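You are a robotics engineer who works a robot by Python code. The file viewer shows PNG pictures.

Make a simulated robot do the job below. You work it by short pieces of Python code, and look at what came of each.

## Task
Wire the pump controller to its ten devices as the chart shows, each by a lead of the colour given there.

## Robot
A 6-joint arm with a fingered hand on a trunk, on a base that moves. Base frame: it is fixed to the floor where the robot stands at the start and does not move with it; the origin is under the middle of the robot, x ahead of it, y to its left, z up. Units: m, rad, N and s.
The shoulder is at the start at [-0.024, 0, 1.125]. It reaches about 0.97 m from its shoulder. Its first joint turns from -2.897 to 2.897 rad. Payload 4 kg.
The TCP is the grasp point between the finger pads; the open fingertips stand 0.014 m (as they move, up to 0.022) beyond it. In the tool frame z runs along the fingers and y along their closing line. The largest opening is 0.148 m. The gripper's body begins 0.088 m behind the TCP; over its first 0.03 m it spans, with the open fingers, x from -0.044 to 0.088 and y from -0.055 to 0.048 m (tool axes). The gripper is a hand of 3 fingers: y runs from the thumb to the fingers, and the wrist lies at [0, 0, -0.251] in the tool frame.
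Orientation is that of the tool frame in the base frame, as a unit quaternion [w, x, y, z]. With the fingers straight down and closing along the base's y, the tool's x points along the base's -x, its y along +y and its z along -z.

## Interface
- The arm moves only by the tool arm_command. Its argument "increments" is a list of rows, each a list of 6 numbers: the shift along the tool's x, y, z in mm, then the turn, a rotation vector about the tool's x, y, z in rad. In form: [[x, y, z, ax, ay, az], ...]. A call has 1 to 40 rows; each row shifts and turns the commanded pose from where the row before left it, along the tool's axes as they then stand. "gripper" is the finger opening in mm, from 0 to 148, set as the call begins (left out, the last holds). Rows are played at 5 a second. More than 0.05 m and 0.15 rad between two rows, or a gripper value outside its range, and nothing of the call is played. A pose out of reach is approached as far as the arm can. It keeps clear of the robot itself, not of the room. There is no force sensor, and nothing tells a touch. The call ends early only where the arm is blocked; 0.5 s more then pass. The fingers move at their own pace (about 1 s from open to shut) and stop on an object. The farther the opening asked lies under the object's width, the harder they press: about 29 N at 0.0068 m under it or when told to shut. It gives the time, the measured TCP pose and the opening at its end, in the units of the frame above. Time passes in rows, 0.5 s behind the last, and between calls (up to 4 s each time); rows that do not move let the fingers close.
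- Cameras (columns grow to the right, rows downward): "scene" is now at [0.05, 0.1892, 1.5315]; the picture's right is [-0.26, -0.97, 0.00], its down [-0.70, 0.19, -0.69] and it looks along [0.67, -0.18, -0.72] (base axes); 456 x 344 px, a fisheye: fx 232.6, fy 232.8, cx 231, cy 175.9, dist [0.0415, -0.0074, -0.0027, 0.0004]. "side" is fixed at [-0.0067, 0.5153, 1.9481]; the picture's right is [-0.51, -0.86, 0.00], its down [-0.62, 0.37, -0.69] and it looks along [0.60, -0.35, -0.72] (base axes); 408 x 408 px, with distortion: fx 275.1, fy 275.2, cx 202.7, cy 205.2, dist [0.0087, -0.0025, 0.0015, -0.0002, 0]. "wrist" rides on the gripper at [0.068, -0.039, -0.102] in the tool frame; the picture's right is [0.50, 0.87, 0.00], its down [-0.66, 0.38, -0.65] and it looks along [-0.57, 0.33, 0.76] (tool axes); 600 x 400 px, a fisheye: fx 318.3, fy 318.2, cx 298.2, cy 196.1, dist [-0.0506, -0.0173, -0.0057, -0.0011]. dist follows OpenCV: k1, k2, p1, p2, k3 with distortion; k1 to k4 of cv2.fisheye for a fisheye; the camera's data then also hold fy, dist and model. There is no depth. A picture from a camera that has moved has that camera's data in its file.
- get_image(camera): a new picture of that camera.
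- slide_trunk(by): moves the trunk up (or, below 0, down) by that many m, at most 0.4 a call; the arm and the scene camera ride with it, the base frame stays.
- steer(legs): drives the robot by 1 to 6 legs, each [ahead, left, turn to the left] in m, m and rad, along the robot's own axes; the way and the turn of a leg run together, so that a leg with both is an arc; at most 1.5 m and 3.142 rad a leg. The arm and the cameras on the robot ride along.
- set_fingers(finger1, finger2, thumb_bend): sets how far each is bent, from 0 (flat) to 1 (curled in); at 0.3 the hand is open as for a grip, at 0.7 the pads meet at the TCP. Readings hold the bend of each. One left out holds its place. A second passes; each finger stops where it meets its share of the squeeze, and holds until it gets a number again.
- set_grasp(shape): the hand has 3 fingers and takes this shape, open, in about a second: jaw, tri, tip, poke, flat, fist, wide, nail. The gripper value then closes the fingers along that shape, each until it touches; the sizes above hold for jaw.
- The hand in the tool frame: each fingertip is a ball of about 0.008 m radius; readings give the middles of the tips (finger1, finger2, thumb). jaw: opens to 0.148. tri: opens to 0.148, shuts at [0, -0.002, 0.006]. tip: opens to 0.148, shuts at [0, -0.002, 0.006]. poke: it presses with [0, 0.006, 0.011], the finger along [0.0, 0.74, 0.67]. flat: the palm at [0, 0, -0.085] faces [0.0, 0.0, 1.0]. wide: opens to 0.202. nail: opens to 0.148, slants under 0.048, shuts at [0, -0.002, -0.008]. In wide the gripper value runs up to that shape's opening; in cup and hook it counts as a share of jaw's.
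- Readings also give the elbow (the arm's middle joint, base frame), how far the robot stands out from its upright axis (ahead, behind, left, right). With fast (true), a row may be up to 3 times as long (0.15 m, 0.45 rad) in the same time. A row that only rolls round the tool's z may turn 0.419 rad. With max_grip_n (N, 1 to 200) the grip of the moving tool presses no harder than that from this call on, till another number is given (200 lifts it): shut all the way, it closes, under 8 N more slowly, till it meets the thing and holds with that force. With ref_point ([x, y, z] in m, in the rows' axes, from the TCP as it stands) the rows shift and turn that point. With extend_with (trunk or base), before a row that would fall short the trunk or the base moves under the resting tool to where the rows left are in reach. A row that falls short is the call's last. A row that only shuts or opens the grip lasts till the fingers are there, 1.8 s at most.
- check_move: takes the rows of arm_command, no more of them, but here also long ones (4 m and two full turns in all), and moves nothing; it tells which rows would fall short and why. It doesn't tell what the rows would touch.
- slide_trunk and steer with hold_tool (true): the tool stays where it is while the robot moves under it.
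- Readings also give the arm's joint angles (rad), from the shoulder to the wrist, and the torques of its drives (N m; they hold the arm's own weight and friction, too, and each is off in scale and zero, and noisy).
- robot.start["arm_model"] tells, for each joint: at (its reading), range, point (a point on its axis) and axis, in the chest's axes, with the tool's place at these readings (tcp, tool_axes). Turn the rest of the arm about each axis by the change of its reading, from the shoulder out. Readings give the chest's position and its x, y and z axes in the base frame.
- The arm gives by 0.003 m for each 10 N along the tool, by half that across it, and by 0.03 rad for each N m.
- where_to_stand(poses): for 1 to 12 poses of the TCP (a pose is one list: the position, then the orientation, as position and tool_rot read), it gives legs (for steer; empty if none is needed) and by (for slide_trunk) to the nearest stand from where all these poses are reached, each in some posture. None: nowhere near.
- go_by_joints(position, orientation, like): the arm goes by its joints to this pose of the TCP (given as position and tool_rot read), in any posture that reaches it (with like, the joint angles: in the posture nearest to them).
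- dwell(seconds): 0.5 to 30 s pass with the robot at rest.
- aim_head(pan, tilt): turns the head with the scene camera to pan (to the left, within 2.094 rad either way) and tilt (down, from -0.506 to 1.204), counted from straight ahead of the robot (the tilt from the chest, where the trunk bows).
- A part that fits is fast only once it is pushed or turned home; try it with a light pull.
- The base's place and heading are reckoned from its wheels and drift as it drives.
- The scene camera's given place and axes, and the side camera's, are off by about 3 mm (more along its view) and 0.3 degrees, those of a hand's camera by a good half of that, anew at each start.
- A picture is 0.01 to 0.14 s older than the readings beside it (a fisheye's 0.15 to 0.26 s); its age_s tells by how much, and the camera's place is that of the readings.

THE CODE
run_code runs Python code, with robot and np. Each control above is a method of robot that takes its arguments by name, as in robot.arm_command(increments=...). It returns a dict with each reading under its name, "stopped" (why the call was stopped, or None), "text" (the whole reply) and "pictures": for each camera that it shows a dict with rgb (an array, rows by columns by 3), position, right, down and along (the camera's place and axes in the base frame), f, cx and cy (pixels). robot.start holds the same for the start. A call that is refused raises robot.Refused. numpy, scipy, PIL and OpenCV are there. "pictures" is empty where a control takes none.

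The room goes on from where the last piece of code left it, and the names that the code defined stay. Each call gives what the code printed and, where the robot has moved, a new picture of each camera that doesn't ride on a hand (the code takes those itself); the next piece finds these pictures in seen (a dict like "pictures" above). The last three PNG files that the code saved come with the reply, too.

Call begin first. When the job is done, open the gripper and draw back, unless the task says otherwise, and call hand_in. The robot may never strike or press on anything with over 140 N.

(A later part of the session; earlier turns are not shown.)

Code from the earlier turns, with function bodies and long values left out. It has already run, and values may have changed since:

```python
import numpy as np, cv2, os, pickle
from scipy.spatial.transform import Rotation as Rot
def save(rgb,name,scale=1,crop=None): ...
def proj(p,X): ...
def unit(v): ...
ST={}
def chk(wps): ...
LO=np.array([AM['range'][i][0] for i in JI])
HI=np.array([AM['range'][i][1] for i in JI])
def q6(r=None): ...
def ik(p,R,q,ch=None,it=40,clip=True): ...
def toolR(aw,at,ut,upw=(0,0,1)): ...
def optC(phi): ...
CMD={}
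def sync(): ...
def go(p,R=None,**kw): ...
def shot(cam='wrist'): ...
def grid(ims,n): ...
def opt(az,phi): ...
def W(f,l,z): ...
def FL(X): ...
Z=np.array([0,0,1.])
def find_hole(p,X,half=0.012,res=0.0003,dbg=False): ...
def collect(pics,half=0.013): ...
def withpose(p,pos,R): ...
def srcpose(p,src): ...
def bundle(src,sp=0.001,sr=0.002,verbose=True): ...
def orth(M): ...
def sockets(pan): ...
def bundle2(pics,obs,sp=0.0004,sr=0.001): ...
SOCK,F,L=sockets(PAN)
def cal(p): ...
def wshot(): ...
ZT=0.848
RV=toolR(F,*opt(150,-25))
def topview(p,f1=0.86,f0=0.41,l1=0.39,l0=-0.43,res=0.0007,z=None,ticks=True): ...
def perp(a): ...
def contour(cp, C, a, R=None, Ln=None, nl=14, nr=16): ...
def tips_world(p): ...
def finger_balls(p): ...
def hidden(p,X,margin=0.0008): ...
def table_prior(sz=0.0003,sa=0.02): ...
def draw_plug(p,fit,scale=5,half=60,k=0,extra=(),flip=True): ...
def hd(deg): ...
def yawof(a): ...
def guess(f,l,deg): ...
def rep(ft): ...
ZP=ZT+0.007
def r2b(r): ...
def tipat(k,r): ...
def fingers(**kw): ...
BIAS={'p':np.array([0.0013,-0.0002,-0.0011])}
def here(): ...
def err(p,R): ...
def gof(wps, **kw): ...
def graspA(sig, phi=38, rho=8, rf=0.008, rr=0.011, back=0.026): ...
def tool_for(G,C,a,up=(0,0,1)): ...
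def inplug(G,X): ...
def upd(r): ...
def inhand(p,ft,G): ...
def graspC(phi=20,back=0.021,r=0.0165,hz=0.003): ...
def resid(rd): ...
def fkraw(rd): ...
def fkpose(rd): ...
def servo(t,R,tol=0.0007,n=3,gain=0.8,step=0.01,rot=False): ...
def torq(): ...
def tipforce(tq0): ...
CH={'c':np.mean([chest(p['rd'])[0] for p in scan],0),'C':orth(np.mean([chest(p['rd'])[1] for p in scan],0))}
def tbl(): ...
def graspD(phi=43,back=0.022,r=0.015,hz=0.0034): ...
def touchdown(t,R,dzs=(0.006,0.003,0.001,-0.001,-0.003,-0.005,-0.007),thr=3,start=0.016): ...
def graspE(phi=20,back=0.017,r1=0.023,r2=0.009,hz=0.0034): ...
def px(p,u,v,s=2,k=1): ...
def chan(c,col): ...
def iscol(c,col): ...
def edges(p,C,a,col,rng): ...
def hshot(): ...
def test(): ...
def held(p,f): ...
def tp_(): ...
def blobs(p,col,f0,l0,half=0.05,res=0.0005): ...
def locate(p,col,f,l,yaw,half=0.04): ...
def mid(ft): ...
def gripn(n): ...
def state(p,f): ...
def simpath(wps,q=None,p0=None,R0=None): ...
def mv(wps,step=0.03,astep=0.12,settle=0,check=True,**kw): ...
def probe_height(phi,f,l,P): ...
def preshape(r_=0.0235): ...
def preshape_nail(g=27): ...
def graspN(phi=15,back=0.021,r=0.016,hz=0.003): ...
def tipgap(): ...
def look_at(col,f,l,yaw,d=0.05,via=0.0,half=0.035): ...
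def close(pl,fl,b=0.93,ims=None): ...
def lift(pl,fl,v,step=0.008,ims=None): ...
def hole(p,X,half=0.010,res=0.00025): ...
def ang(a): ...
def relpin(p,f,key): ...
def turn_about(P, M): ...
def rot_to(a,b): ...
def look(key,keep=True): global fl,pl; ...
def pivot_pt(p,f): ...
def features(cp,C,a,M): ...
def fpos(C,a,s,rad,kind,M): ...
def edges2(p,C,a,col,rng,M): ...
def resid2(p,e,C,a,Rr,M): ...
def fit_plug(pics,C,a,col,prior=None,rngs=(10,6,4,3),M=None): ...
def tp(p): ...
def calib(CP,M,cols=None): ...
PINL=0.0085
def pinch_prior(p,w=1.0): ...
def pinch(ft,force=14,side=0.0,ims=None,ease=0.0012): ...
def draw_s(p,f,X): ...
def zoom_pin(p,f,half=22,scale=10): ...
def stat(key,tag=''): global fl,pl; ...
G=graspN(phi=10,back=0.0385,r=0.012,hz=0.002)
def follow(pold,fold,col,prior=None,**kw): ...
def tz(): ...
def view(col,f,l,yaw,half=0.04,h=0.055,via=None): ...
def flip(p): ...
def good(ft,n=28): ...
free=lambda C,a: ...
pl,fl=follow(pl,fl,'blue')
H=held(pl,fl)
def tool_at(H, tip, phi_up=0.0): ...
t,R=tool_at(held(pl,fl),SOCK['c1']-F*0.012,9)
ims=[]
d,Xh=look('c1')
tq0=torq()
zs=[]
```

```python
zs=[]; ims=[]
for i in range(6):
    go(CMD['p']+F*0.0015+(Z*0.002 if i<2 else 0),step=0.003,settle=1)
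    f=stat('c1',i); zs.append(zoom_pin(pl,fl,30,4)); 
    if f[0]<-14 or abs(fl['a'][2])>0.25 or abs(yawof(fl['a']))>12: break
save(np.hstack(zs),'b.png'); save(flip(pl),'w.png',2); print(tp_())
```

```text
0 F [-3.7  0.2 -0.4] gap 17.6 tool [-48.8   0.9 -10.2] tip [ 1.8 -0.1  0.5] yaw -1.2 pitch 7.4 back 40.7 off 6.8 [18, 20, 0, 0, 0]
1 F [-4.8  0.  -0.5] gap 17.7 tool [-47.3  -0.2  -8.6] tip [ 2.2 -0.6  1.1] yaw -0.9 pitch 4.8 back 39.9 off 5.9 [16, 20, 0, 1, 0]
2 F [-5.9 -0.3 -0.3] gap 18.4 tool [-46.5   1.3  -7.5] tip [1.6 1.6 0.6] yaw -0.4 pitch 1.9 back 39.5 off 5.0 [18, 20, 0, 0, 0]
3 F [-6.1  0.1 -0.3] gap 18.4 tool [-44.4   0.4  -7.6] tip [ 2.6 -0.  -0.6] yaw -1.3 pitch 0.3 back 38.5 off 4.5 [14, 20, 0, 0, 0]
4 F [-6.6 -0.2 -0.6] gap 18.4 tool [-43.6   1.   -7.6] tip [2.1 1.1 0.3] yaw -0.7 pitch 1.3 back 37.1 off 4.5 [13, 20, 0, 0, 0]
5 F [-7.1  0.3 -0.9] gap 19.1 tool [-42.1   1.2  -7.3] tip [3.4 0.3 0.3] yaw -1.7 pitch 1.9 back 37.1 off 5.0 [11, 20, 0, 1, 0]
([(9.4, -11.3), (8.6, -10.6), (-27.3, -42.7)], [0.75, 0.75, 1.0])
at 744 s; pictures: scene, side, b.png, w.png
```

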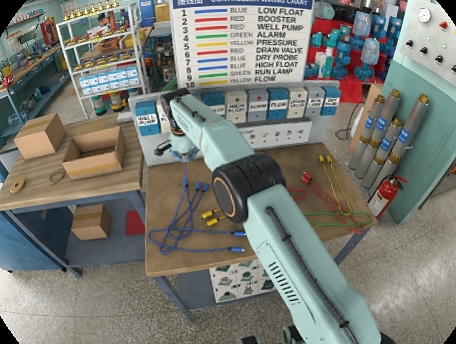

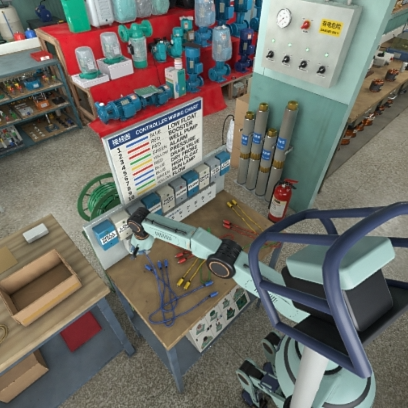

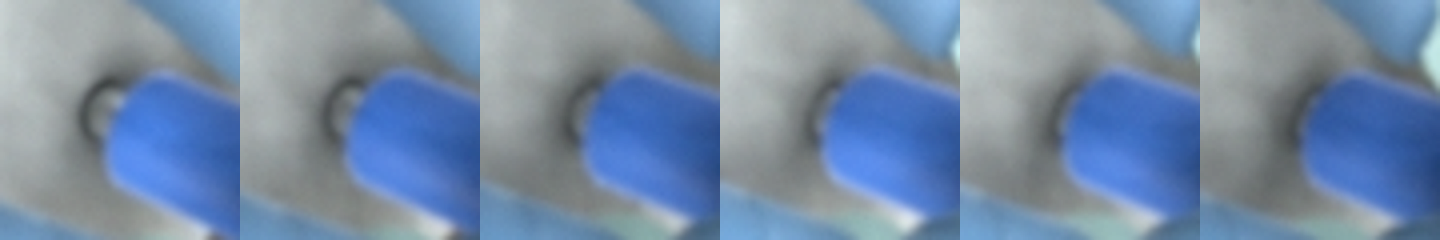

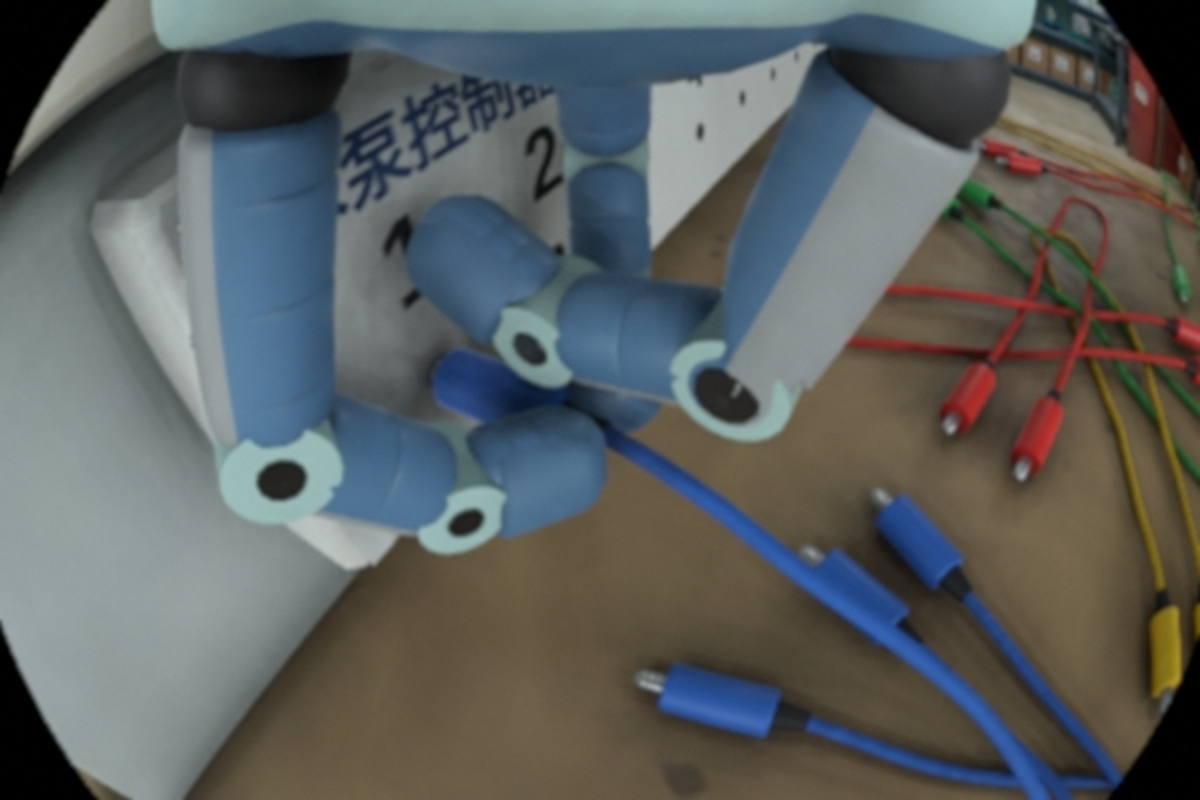

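```python
zs=[]; ims=[]
for i in range(6):
    go(CMD['p']+F*0.0015,step=0.003,settle=1)
    f=stat('c1',i); zs.append(zoom_pin(pl,fl,30,4)); 
    if f[0]<-20 or abs(fl['a'][2])>0.2 or abs(yawof(fl['a']))>12: break
save(np.hstack(zs),'b.png'); save(flip(pl),'w.png',2); print(tp_(),ST['r']['fingertips'])
```

```text
Traceback (most recent call last):
  File "code102", line 4, in <module>
    go(CMD['p']+F*0.0015,step=0.003,settle=1)
    ~~^^^^^^^^^^^^^^^^^^^^^^^^^^^^^^^^^^^^^^^
RuntimeError: out of reach [-0.3445  1.056   0.3979 -0.1077  1.3769  0.3259]
at 744 s; pictures: none, as the robot has not moved
```

```python
print(LO,HI,q6())
print(chk([(CMD['p']+F*0.015,CMD['R'])])[:600])
print(FL(CH['c']), ST['r']['robot x, y, heading'], ST['r']['stands out'])
print(FL(np.array([ST['r']['robot x, y, heading'][0],ST['r']['robot x, y, heading'][1],0])))
```

```text
[-2.8623 -1.4661  0.0349 -2.8623 -2.0071 -3.002 ] [2.8623 2.0595 2.5656 2.8623 2.0071 3.002 ] [-0.342  1.028  0.464 -0.105  1.342  0.33 ]
would fall short: row 1 (row 1: the arm is stretched; short by 0.012 m and 0.0 rad; the last pose is in reach with the trunk moved by 0.05 m; with extend_with the robot looks for a place from which the rows are in reach)
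fingertips at the last pose, as now bent (base frame): [[0.741, 0.404, 0.941], [0.745, 0.386, 0.941], [0.763, 0.399, 0.977]]
[ 0.0551 -0.012   1.0673] [0.1194, 0.0143, 0.223] [0.708, 0.306, 0.349, 0.26]
[ 0.1194 -0.014   0.    ]
at 744 s; pictures: scene, side
```

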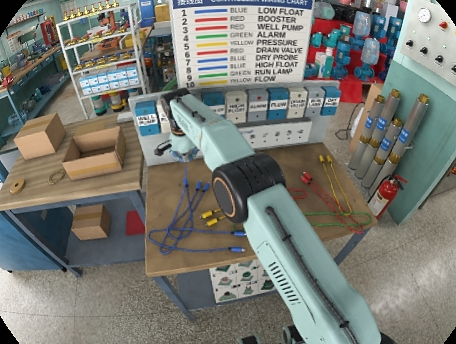

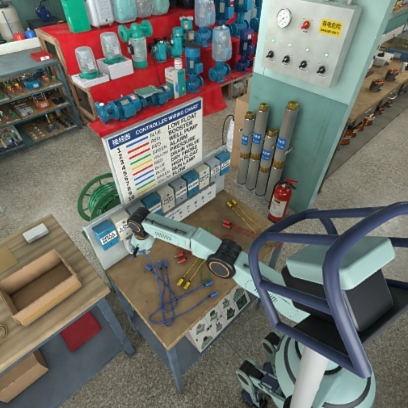

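```python
zs=[]
P=tips_world(pl)[:2].mean(0)+F*0.003-Z*0.002
f0=tipforce(tq0)
for k in range(2):
    M=Rot.from_rotvec(-L*np.radians(4.5)).as_matrix(); t,R=turn_about(P,M); go(t,R,astep=0.03,settle=1,check=False); stat('c1','lean'); zs.append(zoom_pin(pl,fl,30,4))
print(q6(), np.degrees(np.arcsin(CMD['R'][:,2]@F)))
tq1=torq()
for i in range(5):
    go(CMD['p']+F*0.0015,step=0.003,settle=1)
    f=stat('c1',i); zs.append(zoom_pin(pl,fl,30,4)); print('   since lean',tipforce(tq1).round(1))
    if tipforce(tq1)[0]<-13 or abs(fl['a'][2])>0.2 or abs(yawof(fl['a']))>12: break
save(np.hstack(zs),'b.png'); save(flip(pl),'w.png',2); print(tp_(),ST['r']['fingertips'])
```

```text
lean F [-6.3 -0.1 -0.6] gap 19.1 tool [-40.5   1.   -7.2] tip [2.3 1.3 1.7] yaw -0.6 pitch 3.2 back 35.2 off 4.5 [6, 19, 0, 2, 0]
lean F [-5.2 -0.1  1. ] gap 18.8 tool [-40.4   1.5  -7.9] tip [1.2 2.4 2.9] yaw -0.2 pitch 5.2 back 34.5 off 4.3 [6, 17, 0, 3, 0]
[-0.361  0.826  0.901 -0.197  0.963  0.414] 17.873433469447413
0 F [-9.  -0.2  0.6] gap 18.7 tool [-39.5   1.2  -7.6] tip [1.8 1.7 2.6] yaw -1.0 pitch 4.1 back 34.3 off 3.9 [8, 17, 0, 3, 0]
   since lean [-3.9 -0.1 -0.4]
1 F [-11.   -0.3   1.2] gap 19.3 tool [-38.4   1.7  -7.9] tip [2.2 1.9 1.4] yaw -0.7 pitch 3.5 back 34.7 off 3.9 [6, 16, 0, 4, 0]
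   since lean [-5.8 -0.3  0.2]
2 F [-12.7  -1.    1.4] gap 19.0 tool [-37.   2.  -8.] tip [3.3 1.8 1.1] yaw -1.6 pitch 2.5 back 34.5 off 3.9 [7, 17, 0, 4, 0]
   since lean [-7.5 -0.9  0.4]
3 F [-13.   -0.3   1.2] gap 18.1 tool [-36.2   2.   -8.3] tip [2.9 1.4 2.1] yaw -2.2 pitch 4.6 back 34.8 off 4.6 [4, 18, 0, 3, 0]
   since lean [-7.8 -0.2  0.2]
4 F [-14.2  -0.4   1.4] gap 18.2 tool [-34.6   1.4  -8.1] tip [3.8 1.  2.3] yaw -1.2 pitch 5.4 back 35.0 off 5.0 [2, 18, 0, 4, 0]
   since lean [-9.  -0.3  0.4]
([(7.6, -12.2), (6.4, -12.6), (-27.7, -39.8)], [0.75, 0.76, 1.0]) [[0.0093, -0.0009, -0.0122], [-0.0088, -0.0024, -0.0126], [-0.0002, 0.0277, -0.0398]]
at 749 s; pictures: scene, side, b.png, w.png
```

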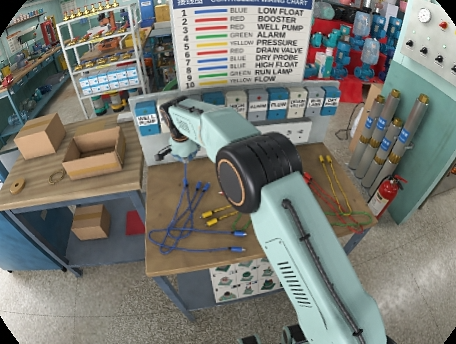

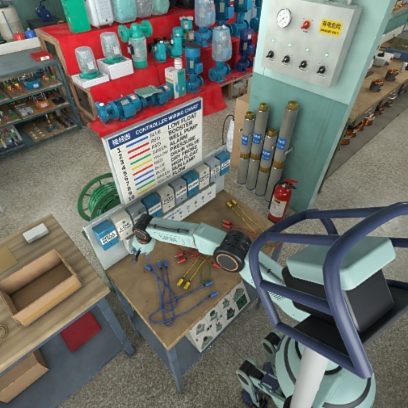

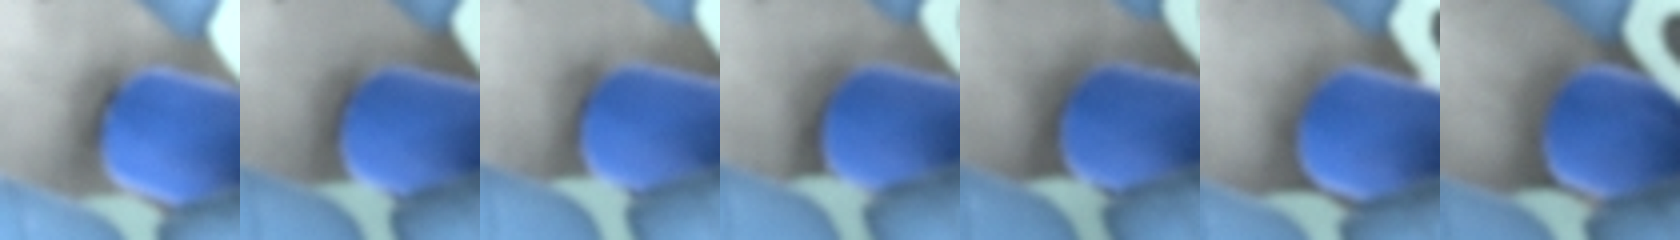

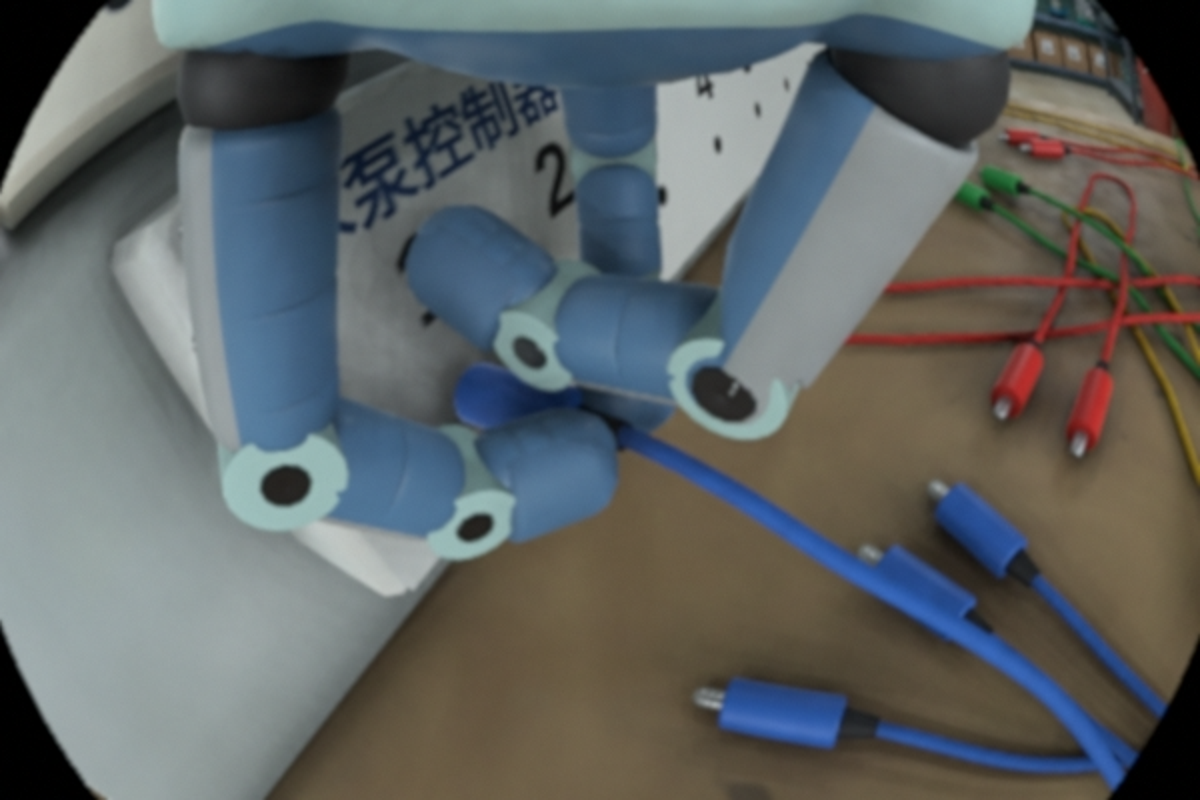

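```python
src='''
def sock_prior(key,s=0.0005):
    S=SOCK[key]
    def pr(C,a):
        X=C+a*((S-C)@F/(a@F))-S; return np.array([X@L/s,X@Z/s,a@L/0.08,a@Z/0.08])
    return pr
def stat2(key,tag=''):
    global pl,fl
    f=tipforce(tq0); pl=hshot(); fl=fit_plug(pl,fl['C'],fl['a'],fl['col'],prior=sock_prior(key))
    m=tips_world(pl)[:2].mean(0); v=m-fl['C']; b=-(v@fl['a']); off=(v+b*fl['a'])
    print(tag,'F',f.round(1),'gap %.1f'%(tipgap()*1000),'tips',(FL(m-SOCK[key])*1000).round(1),'front',(FL(fl['C']-SOCK[key])*1000).round(1),ang(fl['a']),'back %.1f off'%(b*1000),(FL(off)*1000).round(1)[1:],fl['kinds'])
    return f
'''
open('lib15.py','a').write(src); exec(src)
zs=[]
stat2('c1'); zs.append(draw_plug(pl,fl,3,45))
for i in range(4):
    go(CMD['p']+F*0.002,step=0.003,settle=1)
    f=stat2('c1',i); zs.append(draw_plug(pl,fl,3,45))
    if f[0]<-26 or abs(fl['a'][2])>0.2 or abs(yawof(fl['a']))>12: break
save(np.hstack(zs),'b.png'); save(flip(pl),'w.png',2); print(tp_(),ST['r']['fingertips'])
```

```text
F [-14.2  -0.4   1.4] gap 18.2 tips [-40.    1.7   3.2] front [-2.8 -0.1  0.1] yaw -2.1 pitch 4.1 back 36.9 off [0.4 5.7] [2, 18, 0, 4, 0]
0 F [-15.   -0.    1.2] gap 19.0 tips [-39.4   1.9   2.8] front [-2.5  0.1 -0.1] yaw -1.6 pitch 4.1 back 36.6 off [0.8 5.5] [4, 17, 0, 4, 0]
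1 F [-13.4  -1.1   1.7] gap 18.4 tips [-35.1   2.2   3.4] front [ 0.1  0.4 -0.2] yaw -1.6 pitch 2.4 back 35.0 off [0.8 5.1] [1, 16, 0, 5, 0]
2 F [-17.1  -1.1   1.4] gap 18.9 tips [-35.1   2.3   4.3] front [1.8 0.2 0.2] yaw -0.1 pitch 5.5 back 36.4 off [2.1 7.6] [2, 18, 0, 4, 0]
3 F [-18.2  -1.9   0.8] gap 19.9 tips [-34.4   2.1   3.2] front [ 1.   0.8 -0.6] yaw -0.7 pitch 3.6 back 35.1 off [0.8 5.9] [1, 17, 0, 4, 0]
([(7.8, -13.6), (6.4, -13.1), (-28.0, -40.0)], [0.76, 0.76, 1.0]) [[0.0106, -0.0027, -0.0136], [-0.0093, -0.0034, -0.0131], [0.0004, 0.028, -0.04]]
at 751 s; pictures: scene, side, b.png, w.png
```

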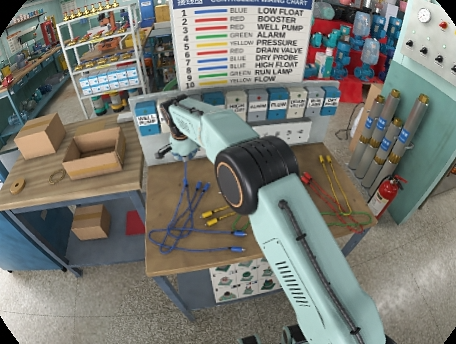

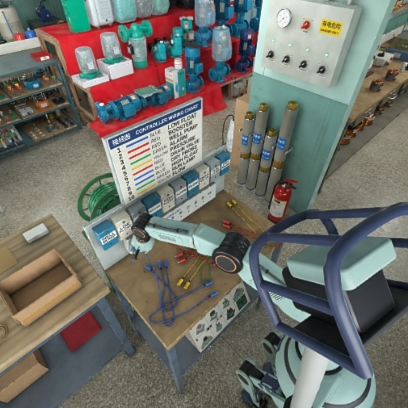

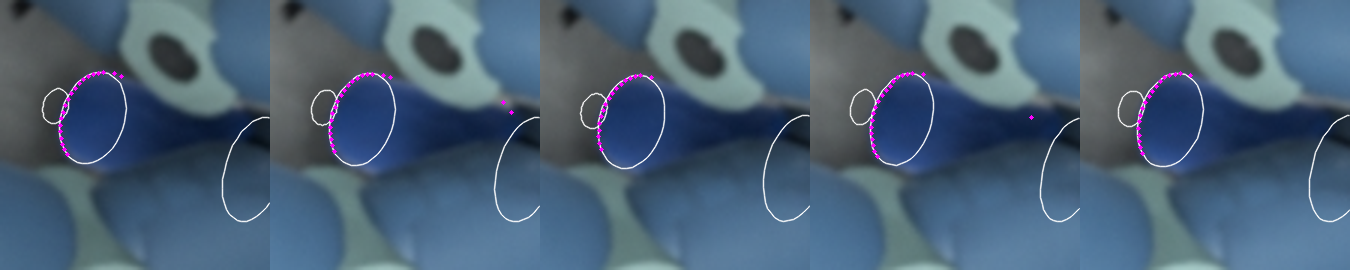

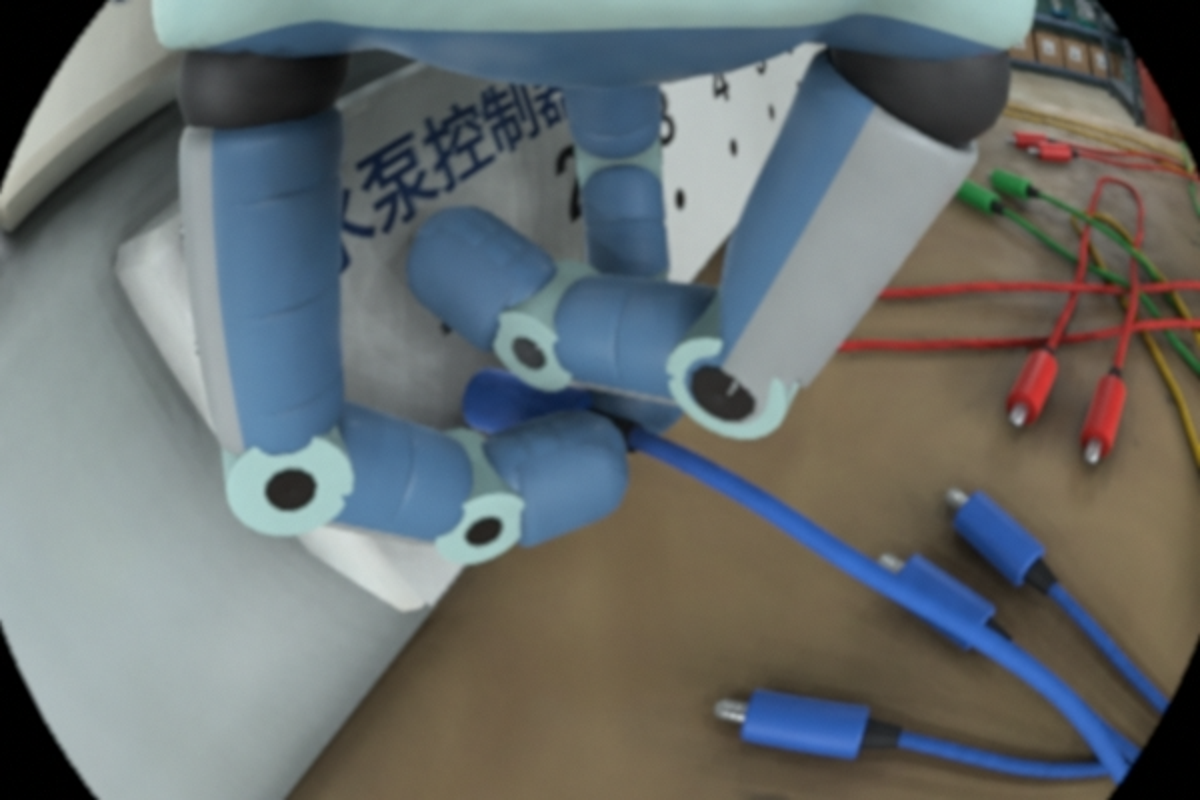

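```python
zs=[]
for i,dx in enumerate((0.006,0.005,0.003,0.003,0.003)):
    go(CMD['p']-F*dx,step=0.003,settle=1)
    f=stat2('c1',i); zs.append(draw_plug(pl,fl,3,45))
    if f[0]>5: break
fingers(finger1=0.64,finger2=0.64); print(tp_())
go(CMD['p']-F*0.012+Z*0.022,step=0.008,settle=2); stat2('c1','open'); zs.append(draw_plug(pl,fl,3,45))
save(np.hstack(zs),'b.png'); save(flip(pl),'w.png',2)
```

```text
0 F [-12.2  -2.2   2.1] gap 19.2 tips [-36.1   1.5   3.4] front [-1.5  0.3 -0.1] yaw -1.2 pitch 2.7 back 34.4 off [0.5 5.1] [4, 17, 0, 5, 0]
1 F [-3.7 -0.5  1.1] gap 19.2 tips [-36.9   1.8   3.6] front [-1.1  0.2  0.1] yaw -4.6 pitch -1.6 back 35.9 off [-1.3  2.5] [7, 16, 0, 1, 0]
2 F [-2.6 -0.1  0.5] gap 18.9 tips [-37.6   0.8   3.5] front [-2.6 -0.   0.5] yaw -4.6 pitch -2.0 back 35.1 off [-2.   1.7] [7, 16, 0, 2, 0]
3 F [ 1.3 -0.9  1.3] gap 18.3 tips [-38.7   0.4   2.6] front [-2.1  0.6 -0.3] yaw -1.6 pitch -1.4 back 36.6 off [-1.2  2. ] [9, 15, 0, 0, 0]
4 F [-3.9 -1.   1.1] gap 19.0 tips [-40.8  -0.1   2.6] front [-2.3  0.4  0. ] yaw -2.4 pitch -1.7 back 38.5 off [-2.1  1.4] [12, 16, 0, 0, 0]
([(11.5, -2.8), (12.0, -4.1), (-27.1, -42.8)], [0.71, 0.72, 1.0])
open F [-3.6 -1.3  3.1] gap 33.0 tips [-44.2   1.5  12.7] front [-0.8 -0.2  0.1] yaw -2.2 pitch -4.9 back 44.3 off [0.  8.8] [18, 9, 4, 8, 5]
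at 758 s; pictures: scene, side, b.png, w.png
```

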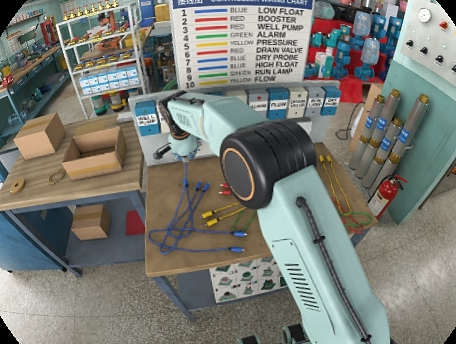

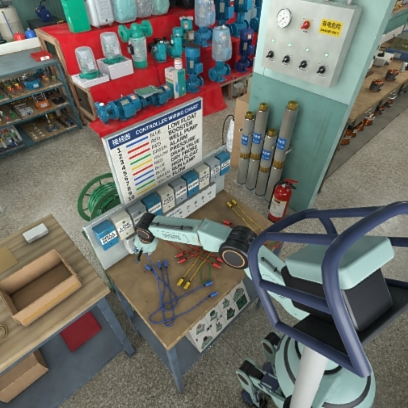

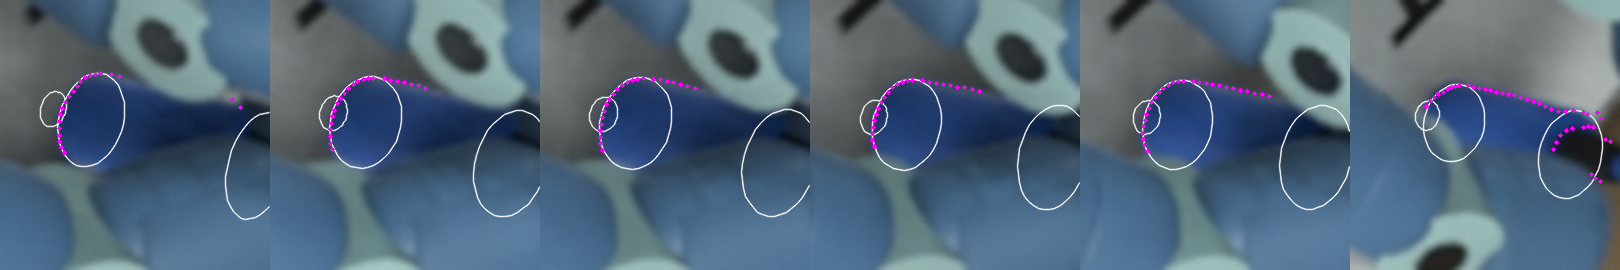

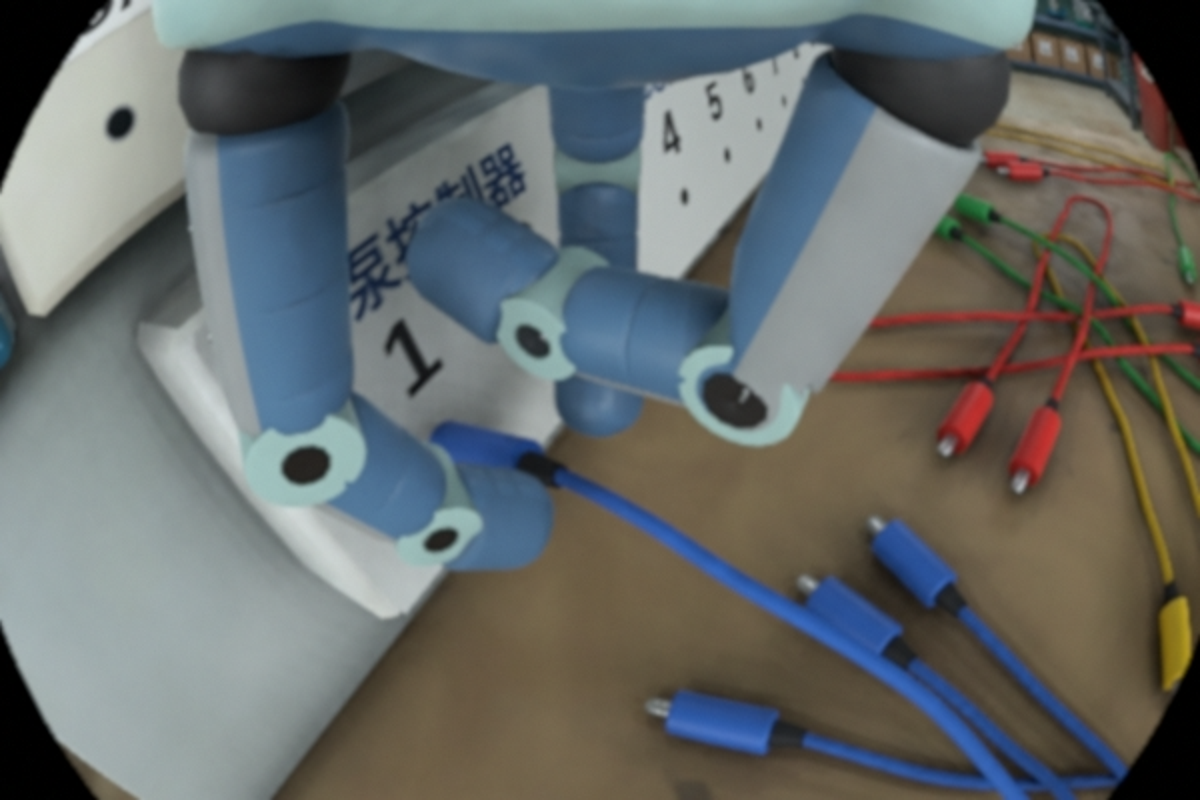

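```python
Ptool=np.array([0,0.005,-0.010])
def Rphi(phi,yaw=0): a,u=optC(phi); return toolR(hd(yaw),a,u)
ch=(CH['c'],CH['C'])
for key in ['c1','c3','c6','c10','d1','d2','d3','d5','d8','d9','d10']:
    o=[]
    for phi in (10,14,18,22,26,32):
        R=Rphi(phi); t=SOCK[key]-F*0.016+Z*0.003-R@Ptool
        q,e=ik(t,R,np.array([-0.36,0.8,0.9,-0.2,0.96,0.4]),ch); o.append('%.2f'%q[2] if e<1e-3 else ' -- ')
    print(key,o,q.round(2))
go(CMD['p']+Z*0.03-F*0.02-L*0.03,step=0.012,settle=3)
p1=wshot(); f1=fit_plug(p1,SOCK['c1']-F*0.001,F,'blue'); print((FL(f1['C']-SOCK['c1'])*1000).round(1),ang(f1['a']),f1['kinds'],f1['med'])
go(CMD['p']+Z*0.0-F*0.0-L*0.04,Rot.from_rotvec(-Z*0.5).as_matrix()@CMD['R'],step=0.012,settle=3)
p2=wshot(); f2=fit_plug(p2,SOCK['c1']-F*0.001,F,'blue'); print((FL(f2['C']-SOCK['c1'])*1000).round(1),ang(f2['a']),f2['kinds'],f2['med'])
f3=fit_plug([p1,p2],f2['C'],f2['a'],'blue'); print((FL(f3['C']-SOCK['c1'])*1000).round(1),ang(f3['a']),f3['kinds'],f3['med'])
save(np.hstack([draw_plug(p1,f1,4),draw_plug(p2,f2,4)]),'a.png'); save(flip(p2),'w.png',1.5)
```

```text
c1 [' -- ', '0.48', '0.71', '0.86', '0.98', '1.13'] [-0.37  0.75  1.13 -0.43  0.61  0.63]
c3 ['0.60', '0.79', '0.93', '1.05', '1.15', '1.28'] [-0.21  0.67  1.28 -0.29  0.49  0.41]
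c6 ['0.72', '0.88', '1.01', '1.12', '1.21', '1.34'] [ 0.04  0.63  1.34  0.08  0.44 -0.11]
c10 [' -- ', '0.37', '0.66', '0.82', '0.95', '1.10'] [ 0.36  0.76  1.1   0.43  0.62 -0.64]
d1 [' -- ', ' -- ', ' -- ', ' -- ', ' -- ', '0.53'] [-0.54  0.89  0.53 -0.39  1.09  0.59]
d2 [' -- ', ' -- ', ' -- ', '0.34', '0.65', '0.88'] [-0.44  0.71  0.88 -0.36  0.9   0.55]
d3 [' -- ', ' -- ', '0.50', '0.73', '0.88', '1.06'] [-0.32  0.61  1.06 -0.29  0.79  0.44]
d5 [' -- ', '0.59', '0.78', '0.93', '1.05', '1.21'] [-0.07  0.52  1.21 -0.06  0.69  0.09]
d8 [' -- ', ' -- ', '0.43', '0.69', '0.85', '1.03'] [ 0.31  0.62  1.03  0.3   0.81 -0.46]
d9 [' -- ', ' -- ', ' -- ', ' -- ', '0.58', '0.84'] [ 0.42  0.73  0.84  0.36  0.92 -0.56]
d10 [' -- ', ' -- ', ' -- ', ' -- ', ' -- ', '0.40'] [ 0.53  0.96  0.4   0.38  1.15 -0.58]
[ 0.4 -1.2 -1.4] yaw -1.4 pitch -4.1 [20, 17, 8, 13, 9] 0.25027812970727964
[-1. -0.  0.] yaw 0.0 pitch 0.0 [0, 0, 0, 0, 0] 9
[ 0.4 -1.2 -1.4] yaw -1.4 pitch -4.1 [20, 17, 8, 13, 9] 0.25027812970727964
at 761 s; pictures: scene, side, a.png, w.png
```

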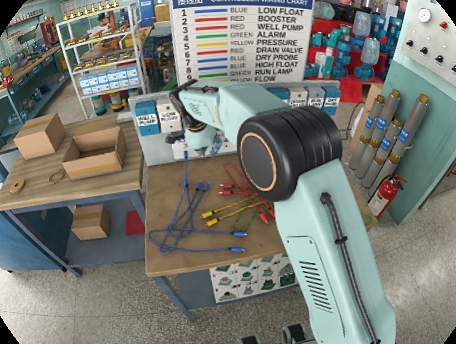

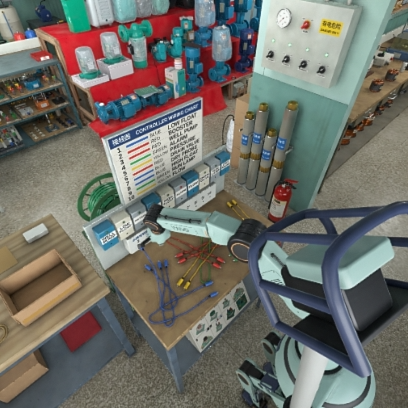

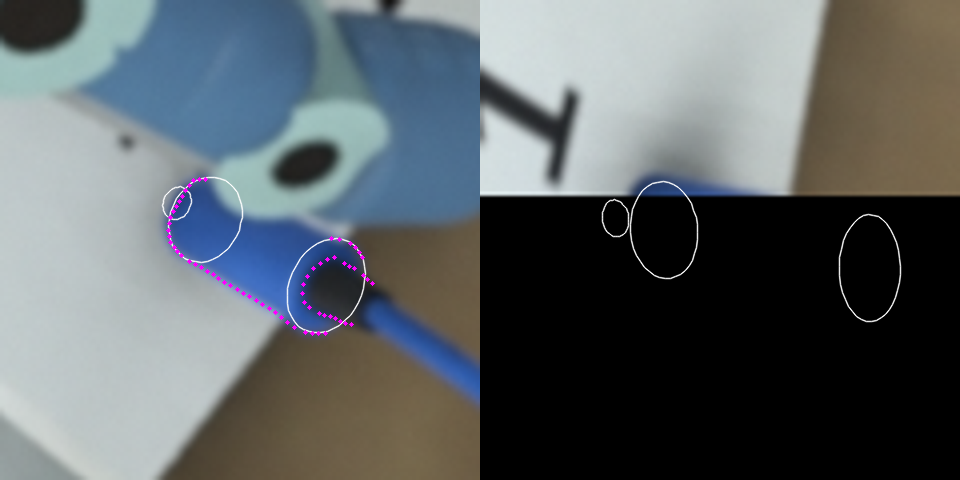

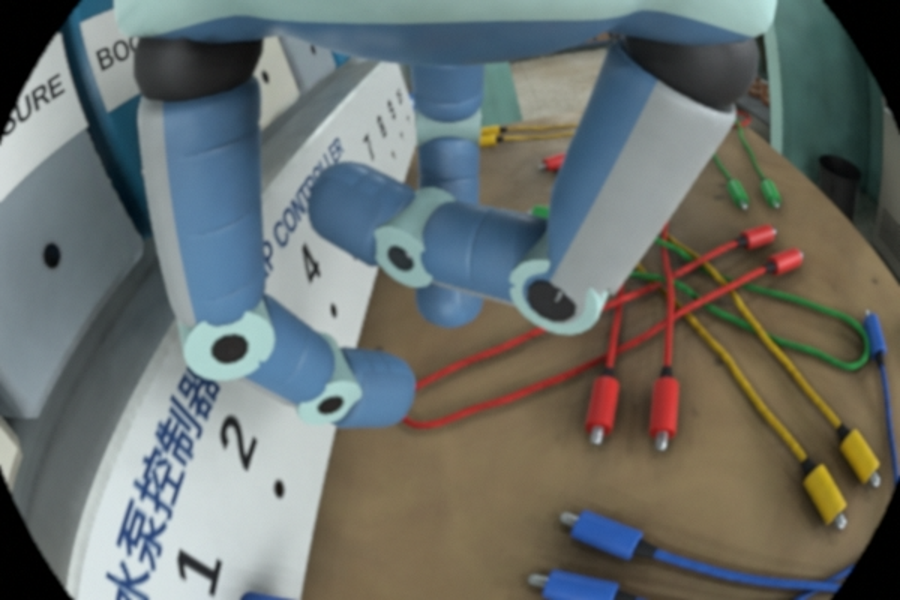

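```python
s=open('lib4.py').read(); print(s[:2500])
gof([(W(0.66,0.12,1.03),None),(W(0.56,0.15,1.03),Rphi(10))])
fingers(finger1=0.5,finger2=0.5); upd(robot.set_grasp(shape='wide'))
print(np.array([FL(RV[:,i]) for i in range(3)]))
```

```text
(p, f1=0.86, f0=0.41, l1=0.39, l0=-0.43, res=0.0007, z=None, ticks=True)

CMD={}
[[-0.7849  0.5     0.366 ]
 [ 0.4532  0.866  -0.2113]
 [-0.4226  0.     -0.9063]]
at 766 s; pictures: scene, side
```

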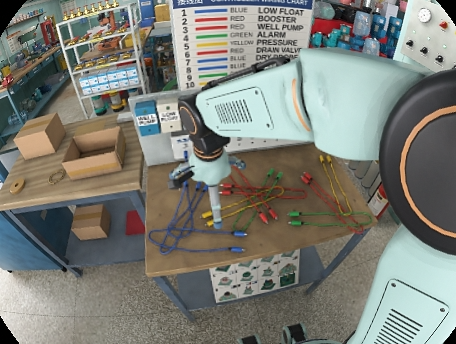

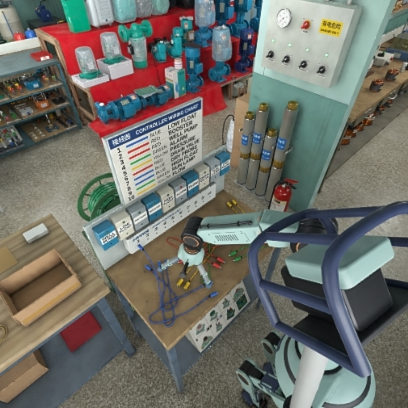

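```python
src='''
def stitch(ps,f1=0.86,f0=0.41,l1=0.39,l0=-0.43,res=0.0007,ticks=True):
    nu,nv=int((l1-l0)/res),int((f1-f0)/res); i,j=np.meshgrid(np.arange(nu),np.arange(nv)); X=W(f1,l1,ZT+0.005)-i[...,None]*res*L-j[...,None]*res*F
    best=np.full((nv,nu),-9.); out=np.zeros((nv,nu,3),np.uint8)
    for p in ps:
        uv=proj(p,X).astype(np.float32); im=cv2.remap(np.ascontiguousarray(p['rgb']),uv[...,0],uv[...,1],cv2.INTER_CUBIC)
        U=X-p['position']; D=np.linalg.norm(U,axis=-1); U=U/D[...,None]; sc=-D
        bad=(uv[...,0]<4)|(uv[...,0]>595)|(uv[...,1]<3)|(uv[...,1]>345)|(np.hypot(uv[...,0]-298,uv[...,1]-196)>300)
        for c,r in finger_balls(p):
            ss=U@(c-p['position']); bad|=(np.linalg.norm(p['position']+U*ss[...,None]-c,axis=-1)<r+0.005)&(ss>0)
        sc=np.where(bad,sc-2,sc); m=sc>best; out[m]=im[m]; best[m]=sc[m]
    if ticks:
        for f in np.arange(0.45,0.86,0.05):
            y=int((f1-f)/res); cv2.line(out,(0,y),(10,y),(255,255,255),1); cv2.putText(out,'%.2f'%f,(12,y+4),0,0.4,(255,255,255),1)
        for l in np.arange(-0.4,0.39,0.05):
            x=int((l1-l)/res); cv2.line(out,(x,nv-10),(x,nv),(255,255,255),1); cv2.putText(out,'%.2f'%l,(x-16,nv-13),0,0.4,(255,255,255),1)
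        for f in np.arange(0.45,0.86,0.05):
            for l in np.arange(-0.4,0.39,0.05): cv2.circle(out,(int((l1-l)/res),int((f1-f)/res)),1,(255,255,255),-1)
    return out
def survey(ls=(0.2,0.03,-0.14,-0.28),f=0.53,z=1.03):
    ps=[]
    for l in ls:
        gof([(W(f,l,z),RV)],settle=3); ps.append(wshot())
    return ps
'''
open('lib15.py','a').write(src); exec(src)
SV=survey(); save(stitch(SV),'top.png')
```

```text
at 774 s; pictures: scene, side, top.png
```

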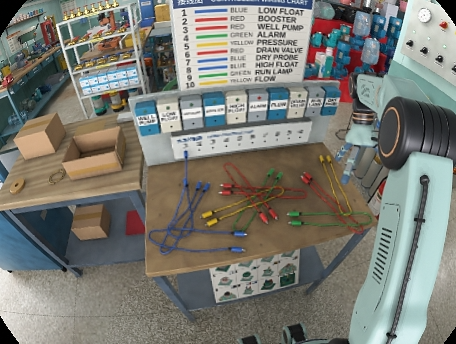

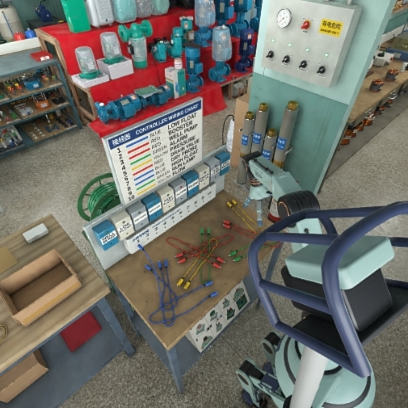

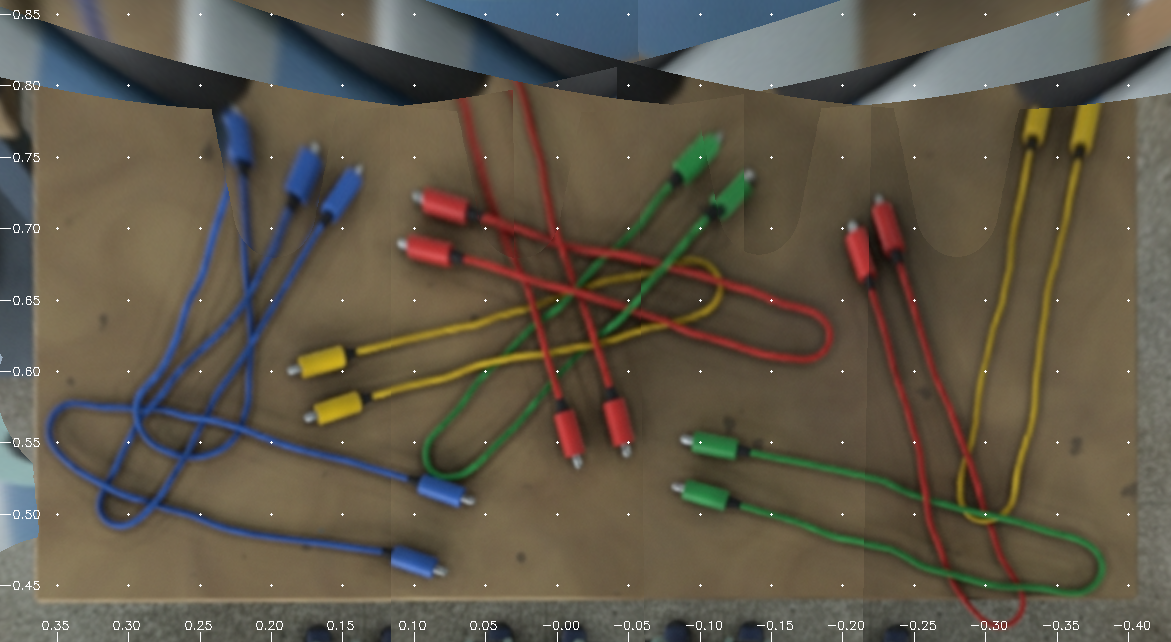

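```python
src='''
def Rz(deg): return Rot.from_rotvec(Z*np.radians(deg)).as_matrix()
def plan_to(t,R,pre=(),post=()):
    # a checked way (measured frame) to t,R; long turns go by a middle waypoint
    pre=list(pre); post=list(post); p0=pre[-1][0] if pre else here()[0]; R0=CMD['R']
    for w in pre:
        if w[1] is not None: R0=w[1]
    cands=[[(t,R)]]
    y0,y1=yawof(R0[:,1]),yawof(R[:,1]); d=(y1-y0+180)%360-180
    for dd in (d,d-360*np.sign(d)):
        for fm in (None,0.62):
            ws=[]
            for s in (1/3,2/3):
                pm=p0+(t-p0)*s
                if fm: pm=pm+F*(fm-pm@F)
                ws.append((pm,Rphi(6,y0+dd*s)))
            cands.append(ws+[(t,R)])
    for c in cands:
        w=pre+c+post
        if simpath([(np.asarray(x[0])-BIAS['p'],x[1]) for x in w])[0]: return w
    raise RuntimeError('no way')
def ready(f,l,yaw,z=0.97,fmax=0.66,pre=()):
    # go over the plug (kept back from the panel) and shape the hand
    t=W(min(f,fmax),l,z); gof(plan_to(t,Rphi(12,yaw),pre)); preshape_nail(24)
def view(col,f,l,yaw,half=0.04,h=0.055,via=None):
    for phi in (12,18,24,30,4):
        g=graspN(phi,0.0372,0.012,0.002); t,R=tool_for(g,*guess(f,l,yaw)); t=t+Z*h-R[:,0]*0.028+hd(yaw)*0.02
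        if simpath([(t-BIAS['p'],R)])[0]: break
    gof((via or [])+[(t,R)],settle=3); p=wshot(); ft=locate(p,col,f,l,yaw,half); rep(ft); return p,ft
def down_to_table(tq0,n=8,thr=1.6,step=0.001):
    for i in range(n):
        go(CMD['p']-Z*step); f=tipforce(tq0)
        if f[2]>thr: break
    return f
def straddle(ft,phi=12,back=0.0372,nb=0,shift=0.0):
    # tips down on both sides of the sleeve; nb: side (+1 left, -1 right) of a close neighbour
    global G,pl,fl
    col=ft['col']; G=graspN(phi,back,0.012,0.002)
    p,ft=look_at(col,*mid(ft),d=0.035); good(ft,22)
    a=hd(yawof(ft['a'])); C=ft['C'].copy(); C[2]=ZP; t,R=tool_for(G,C,a); lft=np.cross(Z,a); t=t+lft*shift
    gof([(t+Z*0.024,R,0.02),(t+Z*0.016,R,0.01)],max_grip_n=2); servo(t+Z*0.016,R,tol=0.001,n=2); go(CMD['p']-Z*0.002); tq=torq(); o=[]
    for it in range(5):
        for i in range(14):
            h=tz().mean(); go(CMD['p']-Z*(0.003 if h>14.5 else 0.0012),step=0.004); f=tipforce(tq)
            if f[2]>1.6: break
        h=tz().mean(); o.append((float(h),round(float(f[2]),1)))
        if h<10.8 or not nb: break
        mv([(CMD['p']+Z*0.0015,None),(CMD['p']+Z*0.0015+lft*nb*0.006,None,0.003),(CMD['p']+Z*0.0015,None,0.003)])
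    go(CMD['p']+Z*(0.002+0.00025*max(0,f[2]-1.6)),settle=1)
    pl=hshot(); fl=fit_plug(pl,ft['C'],ft['a'],col,prior=table_prior(0.0007)); print('  down',o,tz()); state(pl,fl); ims.append(draw_plug(pl,fl,3))
    return h
def inhand():
    m=tips_world(pl)[:2]; lft=unit(m[0]-m[1]); v=m.mean(0)-fl['C']; b=-(v@fl['a']); return b,v@lft+b*(fl['a']@lft),(v+b*fl['a'])@np.cross(fl['a'],lft)
def take(force=12,h=0.02):
    global pl,fl
    col=fl['col']; fingers(finger1=1.0,finger2=1.0); tq=torq(); go(CMD['p']-Z*0.0015,settle=1); f=down_to_table(tq,6); print('  light',tp_()[0][:2],'gap %.1f'%(tipgap()*1000),tz(),f.round(1))
    go(CMD['p']+Z*0.0015,max_grip_n=force); fingers(finger1=1.0,finger2=1.0); print('  tight',tp_()[0][:2],'gap %.1f'%(tipgap()*1000),tz())
    pl,fl=follow(pl,fl,col); state(pl,fl); ims.append(draw_plug(pl,fl,3))
    go(CMD['p']+Z*h,step=0.005,settle=2); pl,fl=follow(pl,fl,col); state(pl,fl); ims.append(draw_plug(pl,fl,3)); print('  up gap %.1f'%(tipgap()*1000),ang(fl['a']),FL(fl['C']))
def out(name='a.png',n=5): save(grid(ims,min(n,len(ims))),name)
'''
open('lib16.py','w').write(src); exec(src)
ims=[]
gof([(W(0.58,-0.1,1.0),Rphi(5,30))])
ready(0.74,0.225,5)
p,ft=view('blue',0.762,0.228,5)
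save(flip(p),'w.png',1.5); save(draw_plug(p,ft,3),'a.png')
```

```text
([(20.3, -8.1), (19.4, -7.5), (-27.5, -39.0)], [0.69, 0.69, 1.0])
  plug mid [0.7613 0.2227 0.8549] yaw 7.4 pitch 0.1 n 82 [36, 20, 10, 7, 9] med 0.11 []
at 789 s; pictures: scene, side, w.png, a.png
```

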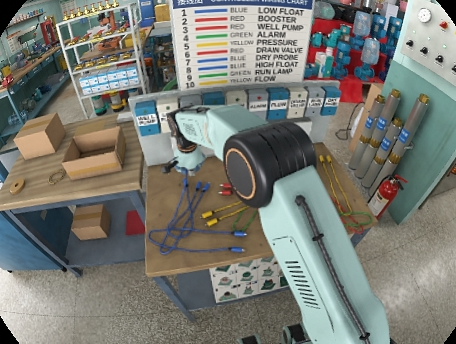

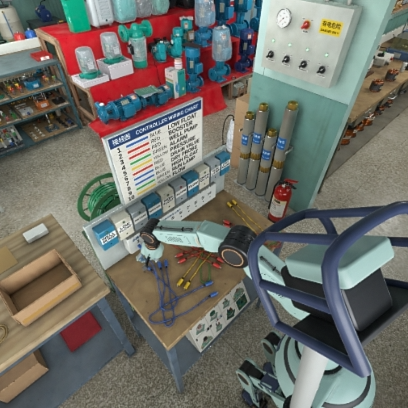

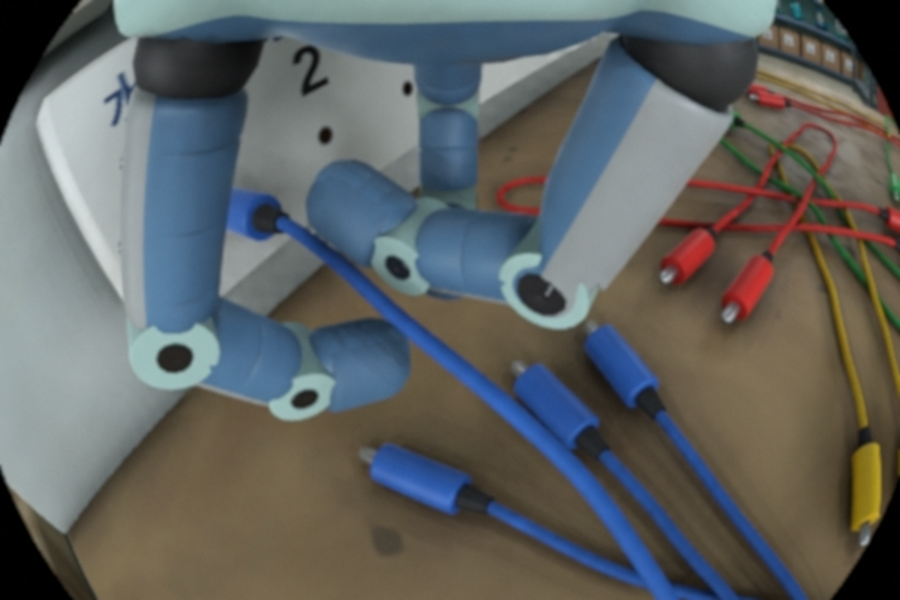

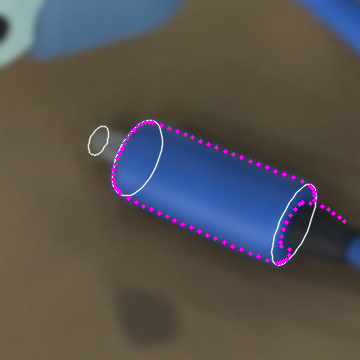

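```python
ims=[]
mv([(CMD['p']+L*0.008-F*0.01,None,0.01),(CMD['p']+L*0.008-F*0.03+Z*0.05,None,0.012)])
G=graspN(12,0.0372,0.012,0.002); t,R=tool_for(G,ft['C'],hd(mid(ft)[2]))
gof([(t+L*0.065+Z*0.10-F*0.02,R,0.02),(t+L*0.065+Z*0.022-F*0.01,R,0.02),(t+Z*0.022+L*0.012-F*0.01,R,0.012)],settle=3)
p=wshot(); ft2=fit_plug(p,ft['C'],ft['a'],'blue',prior=table_prior()); rep(ft2)
save(flip(p),'w.png',1.5)
```

```text
plug mid [0.7616 0.2234 0.8552] yaw 7.4 pitch 0.6 n 58 [18, 19, 8, 4, 9] med 0.15 []
at 794 s; pictures: scene, side, w.png
```

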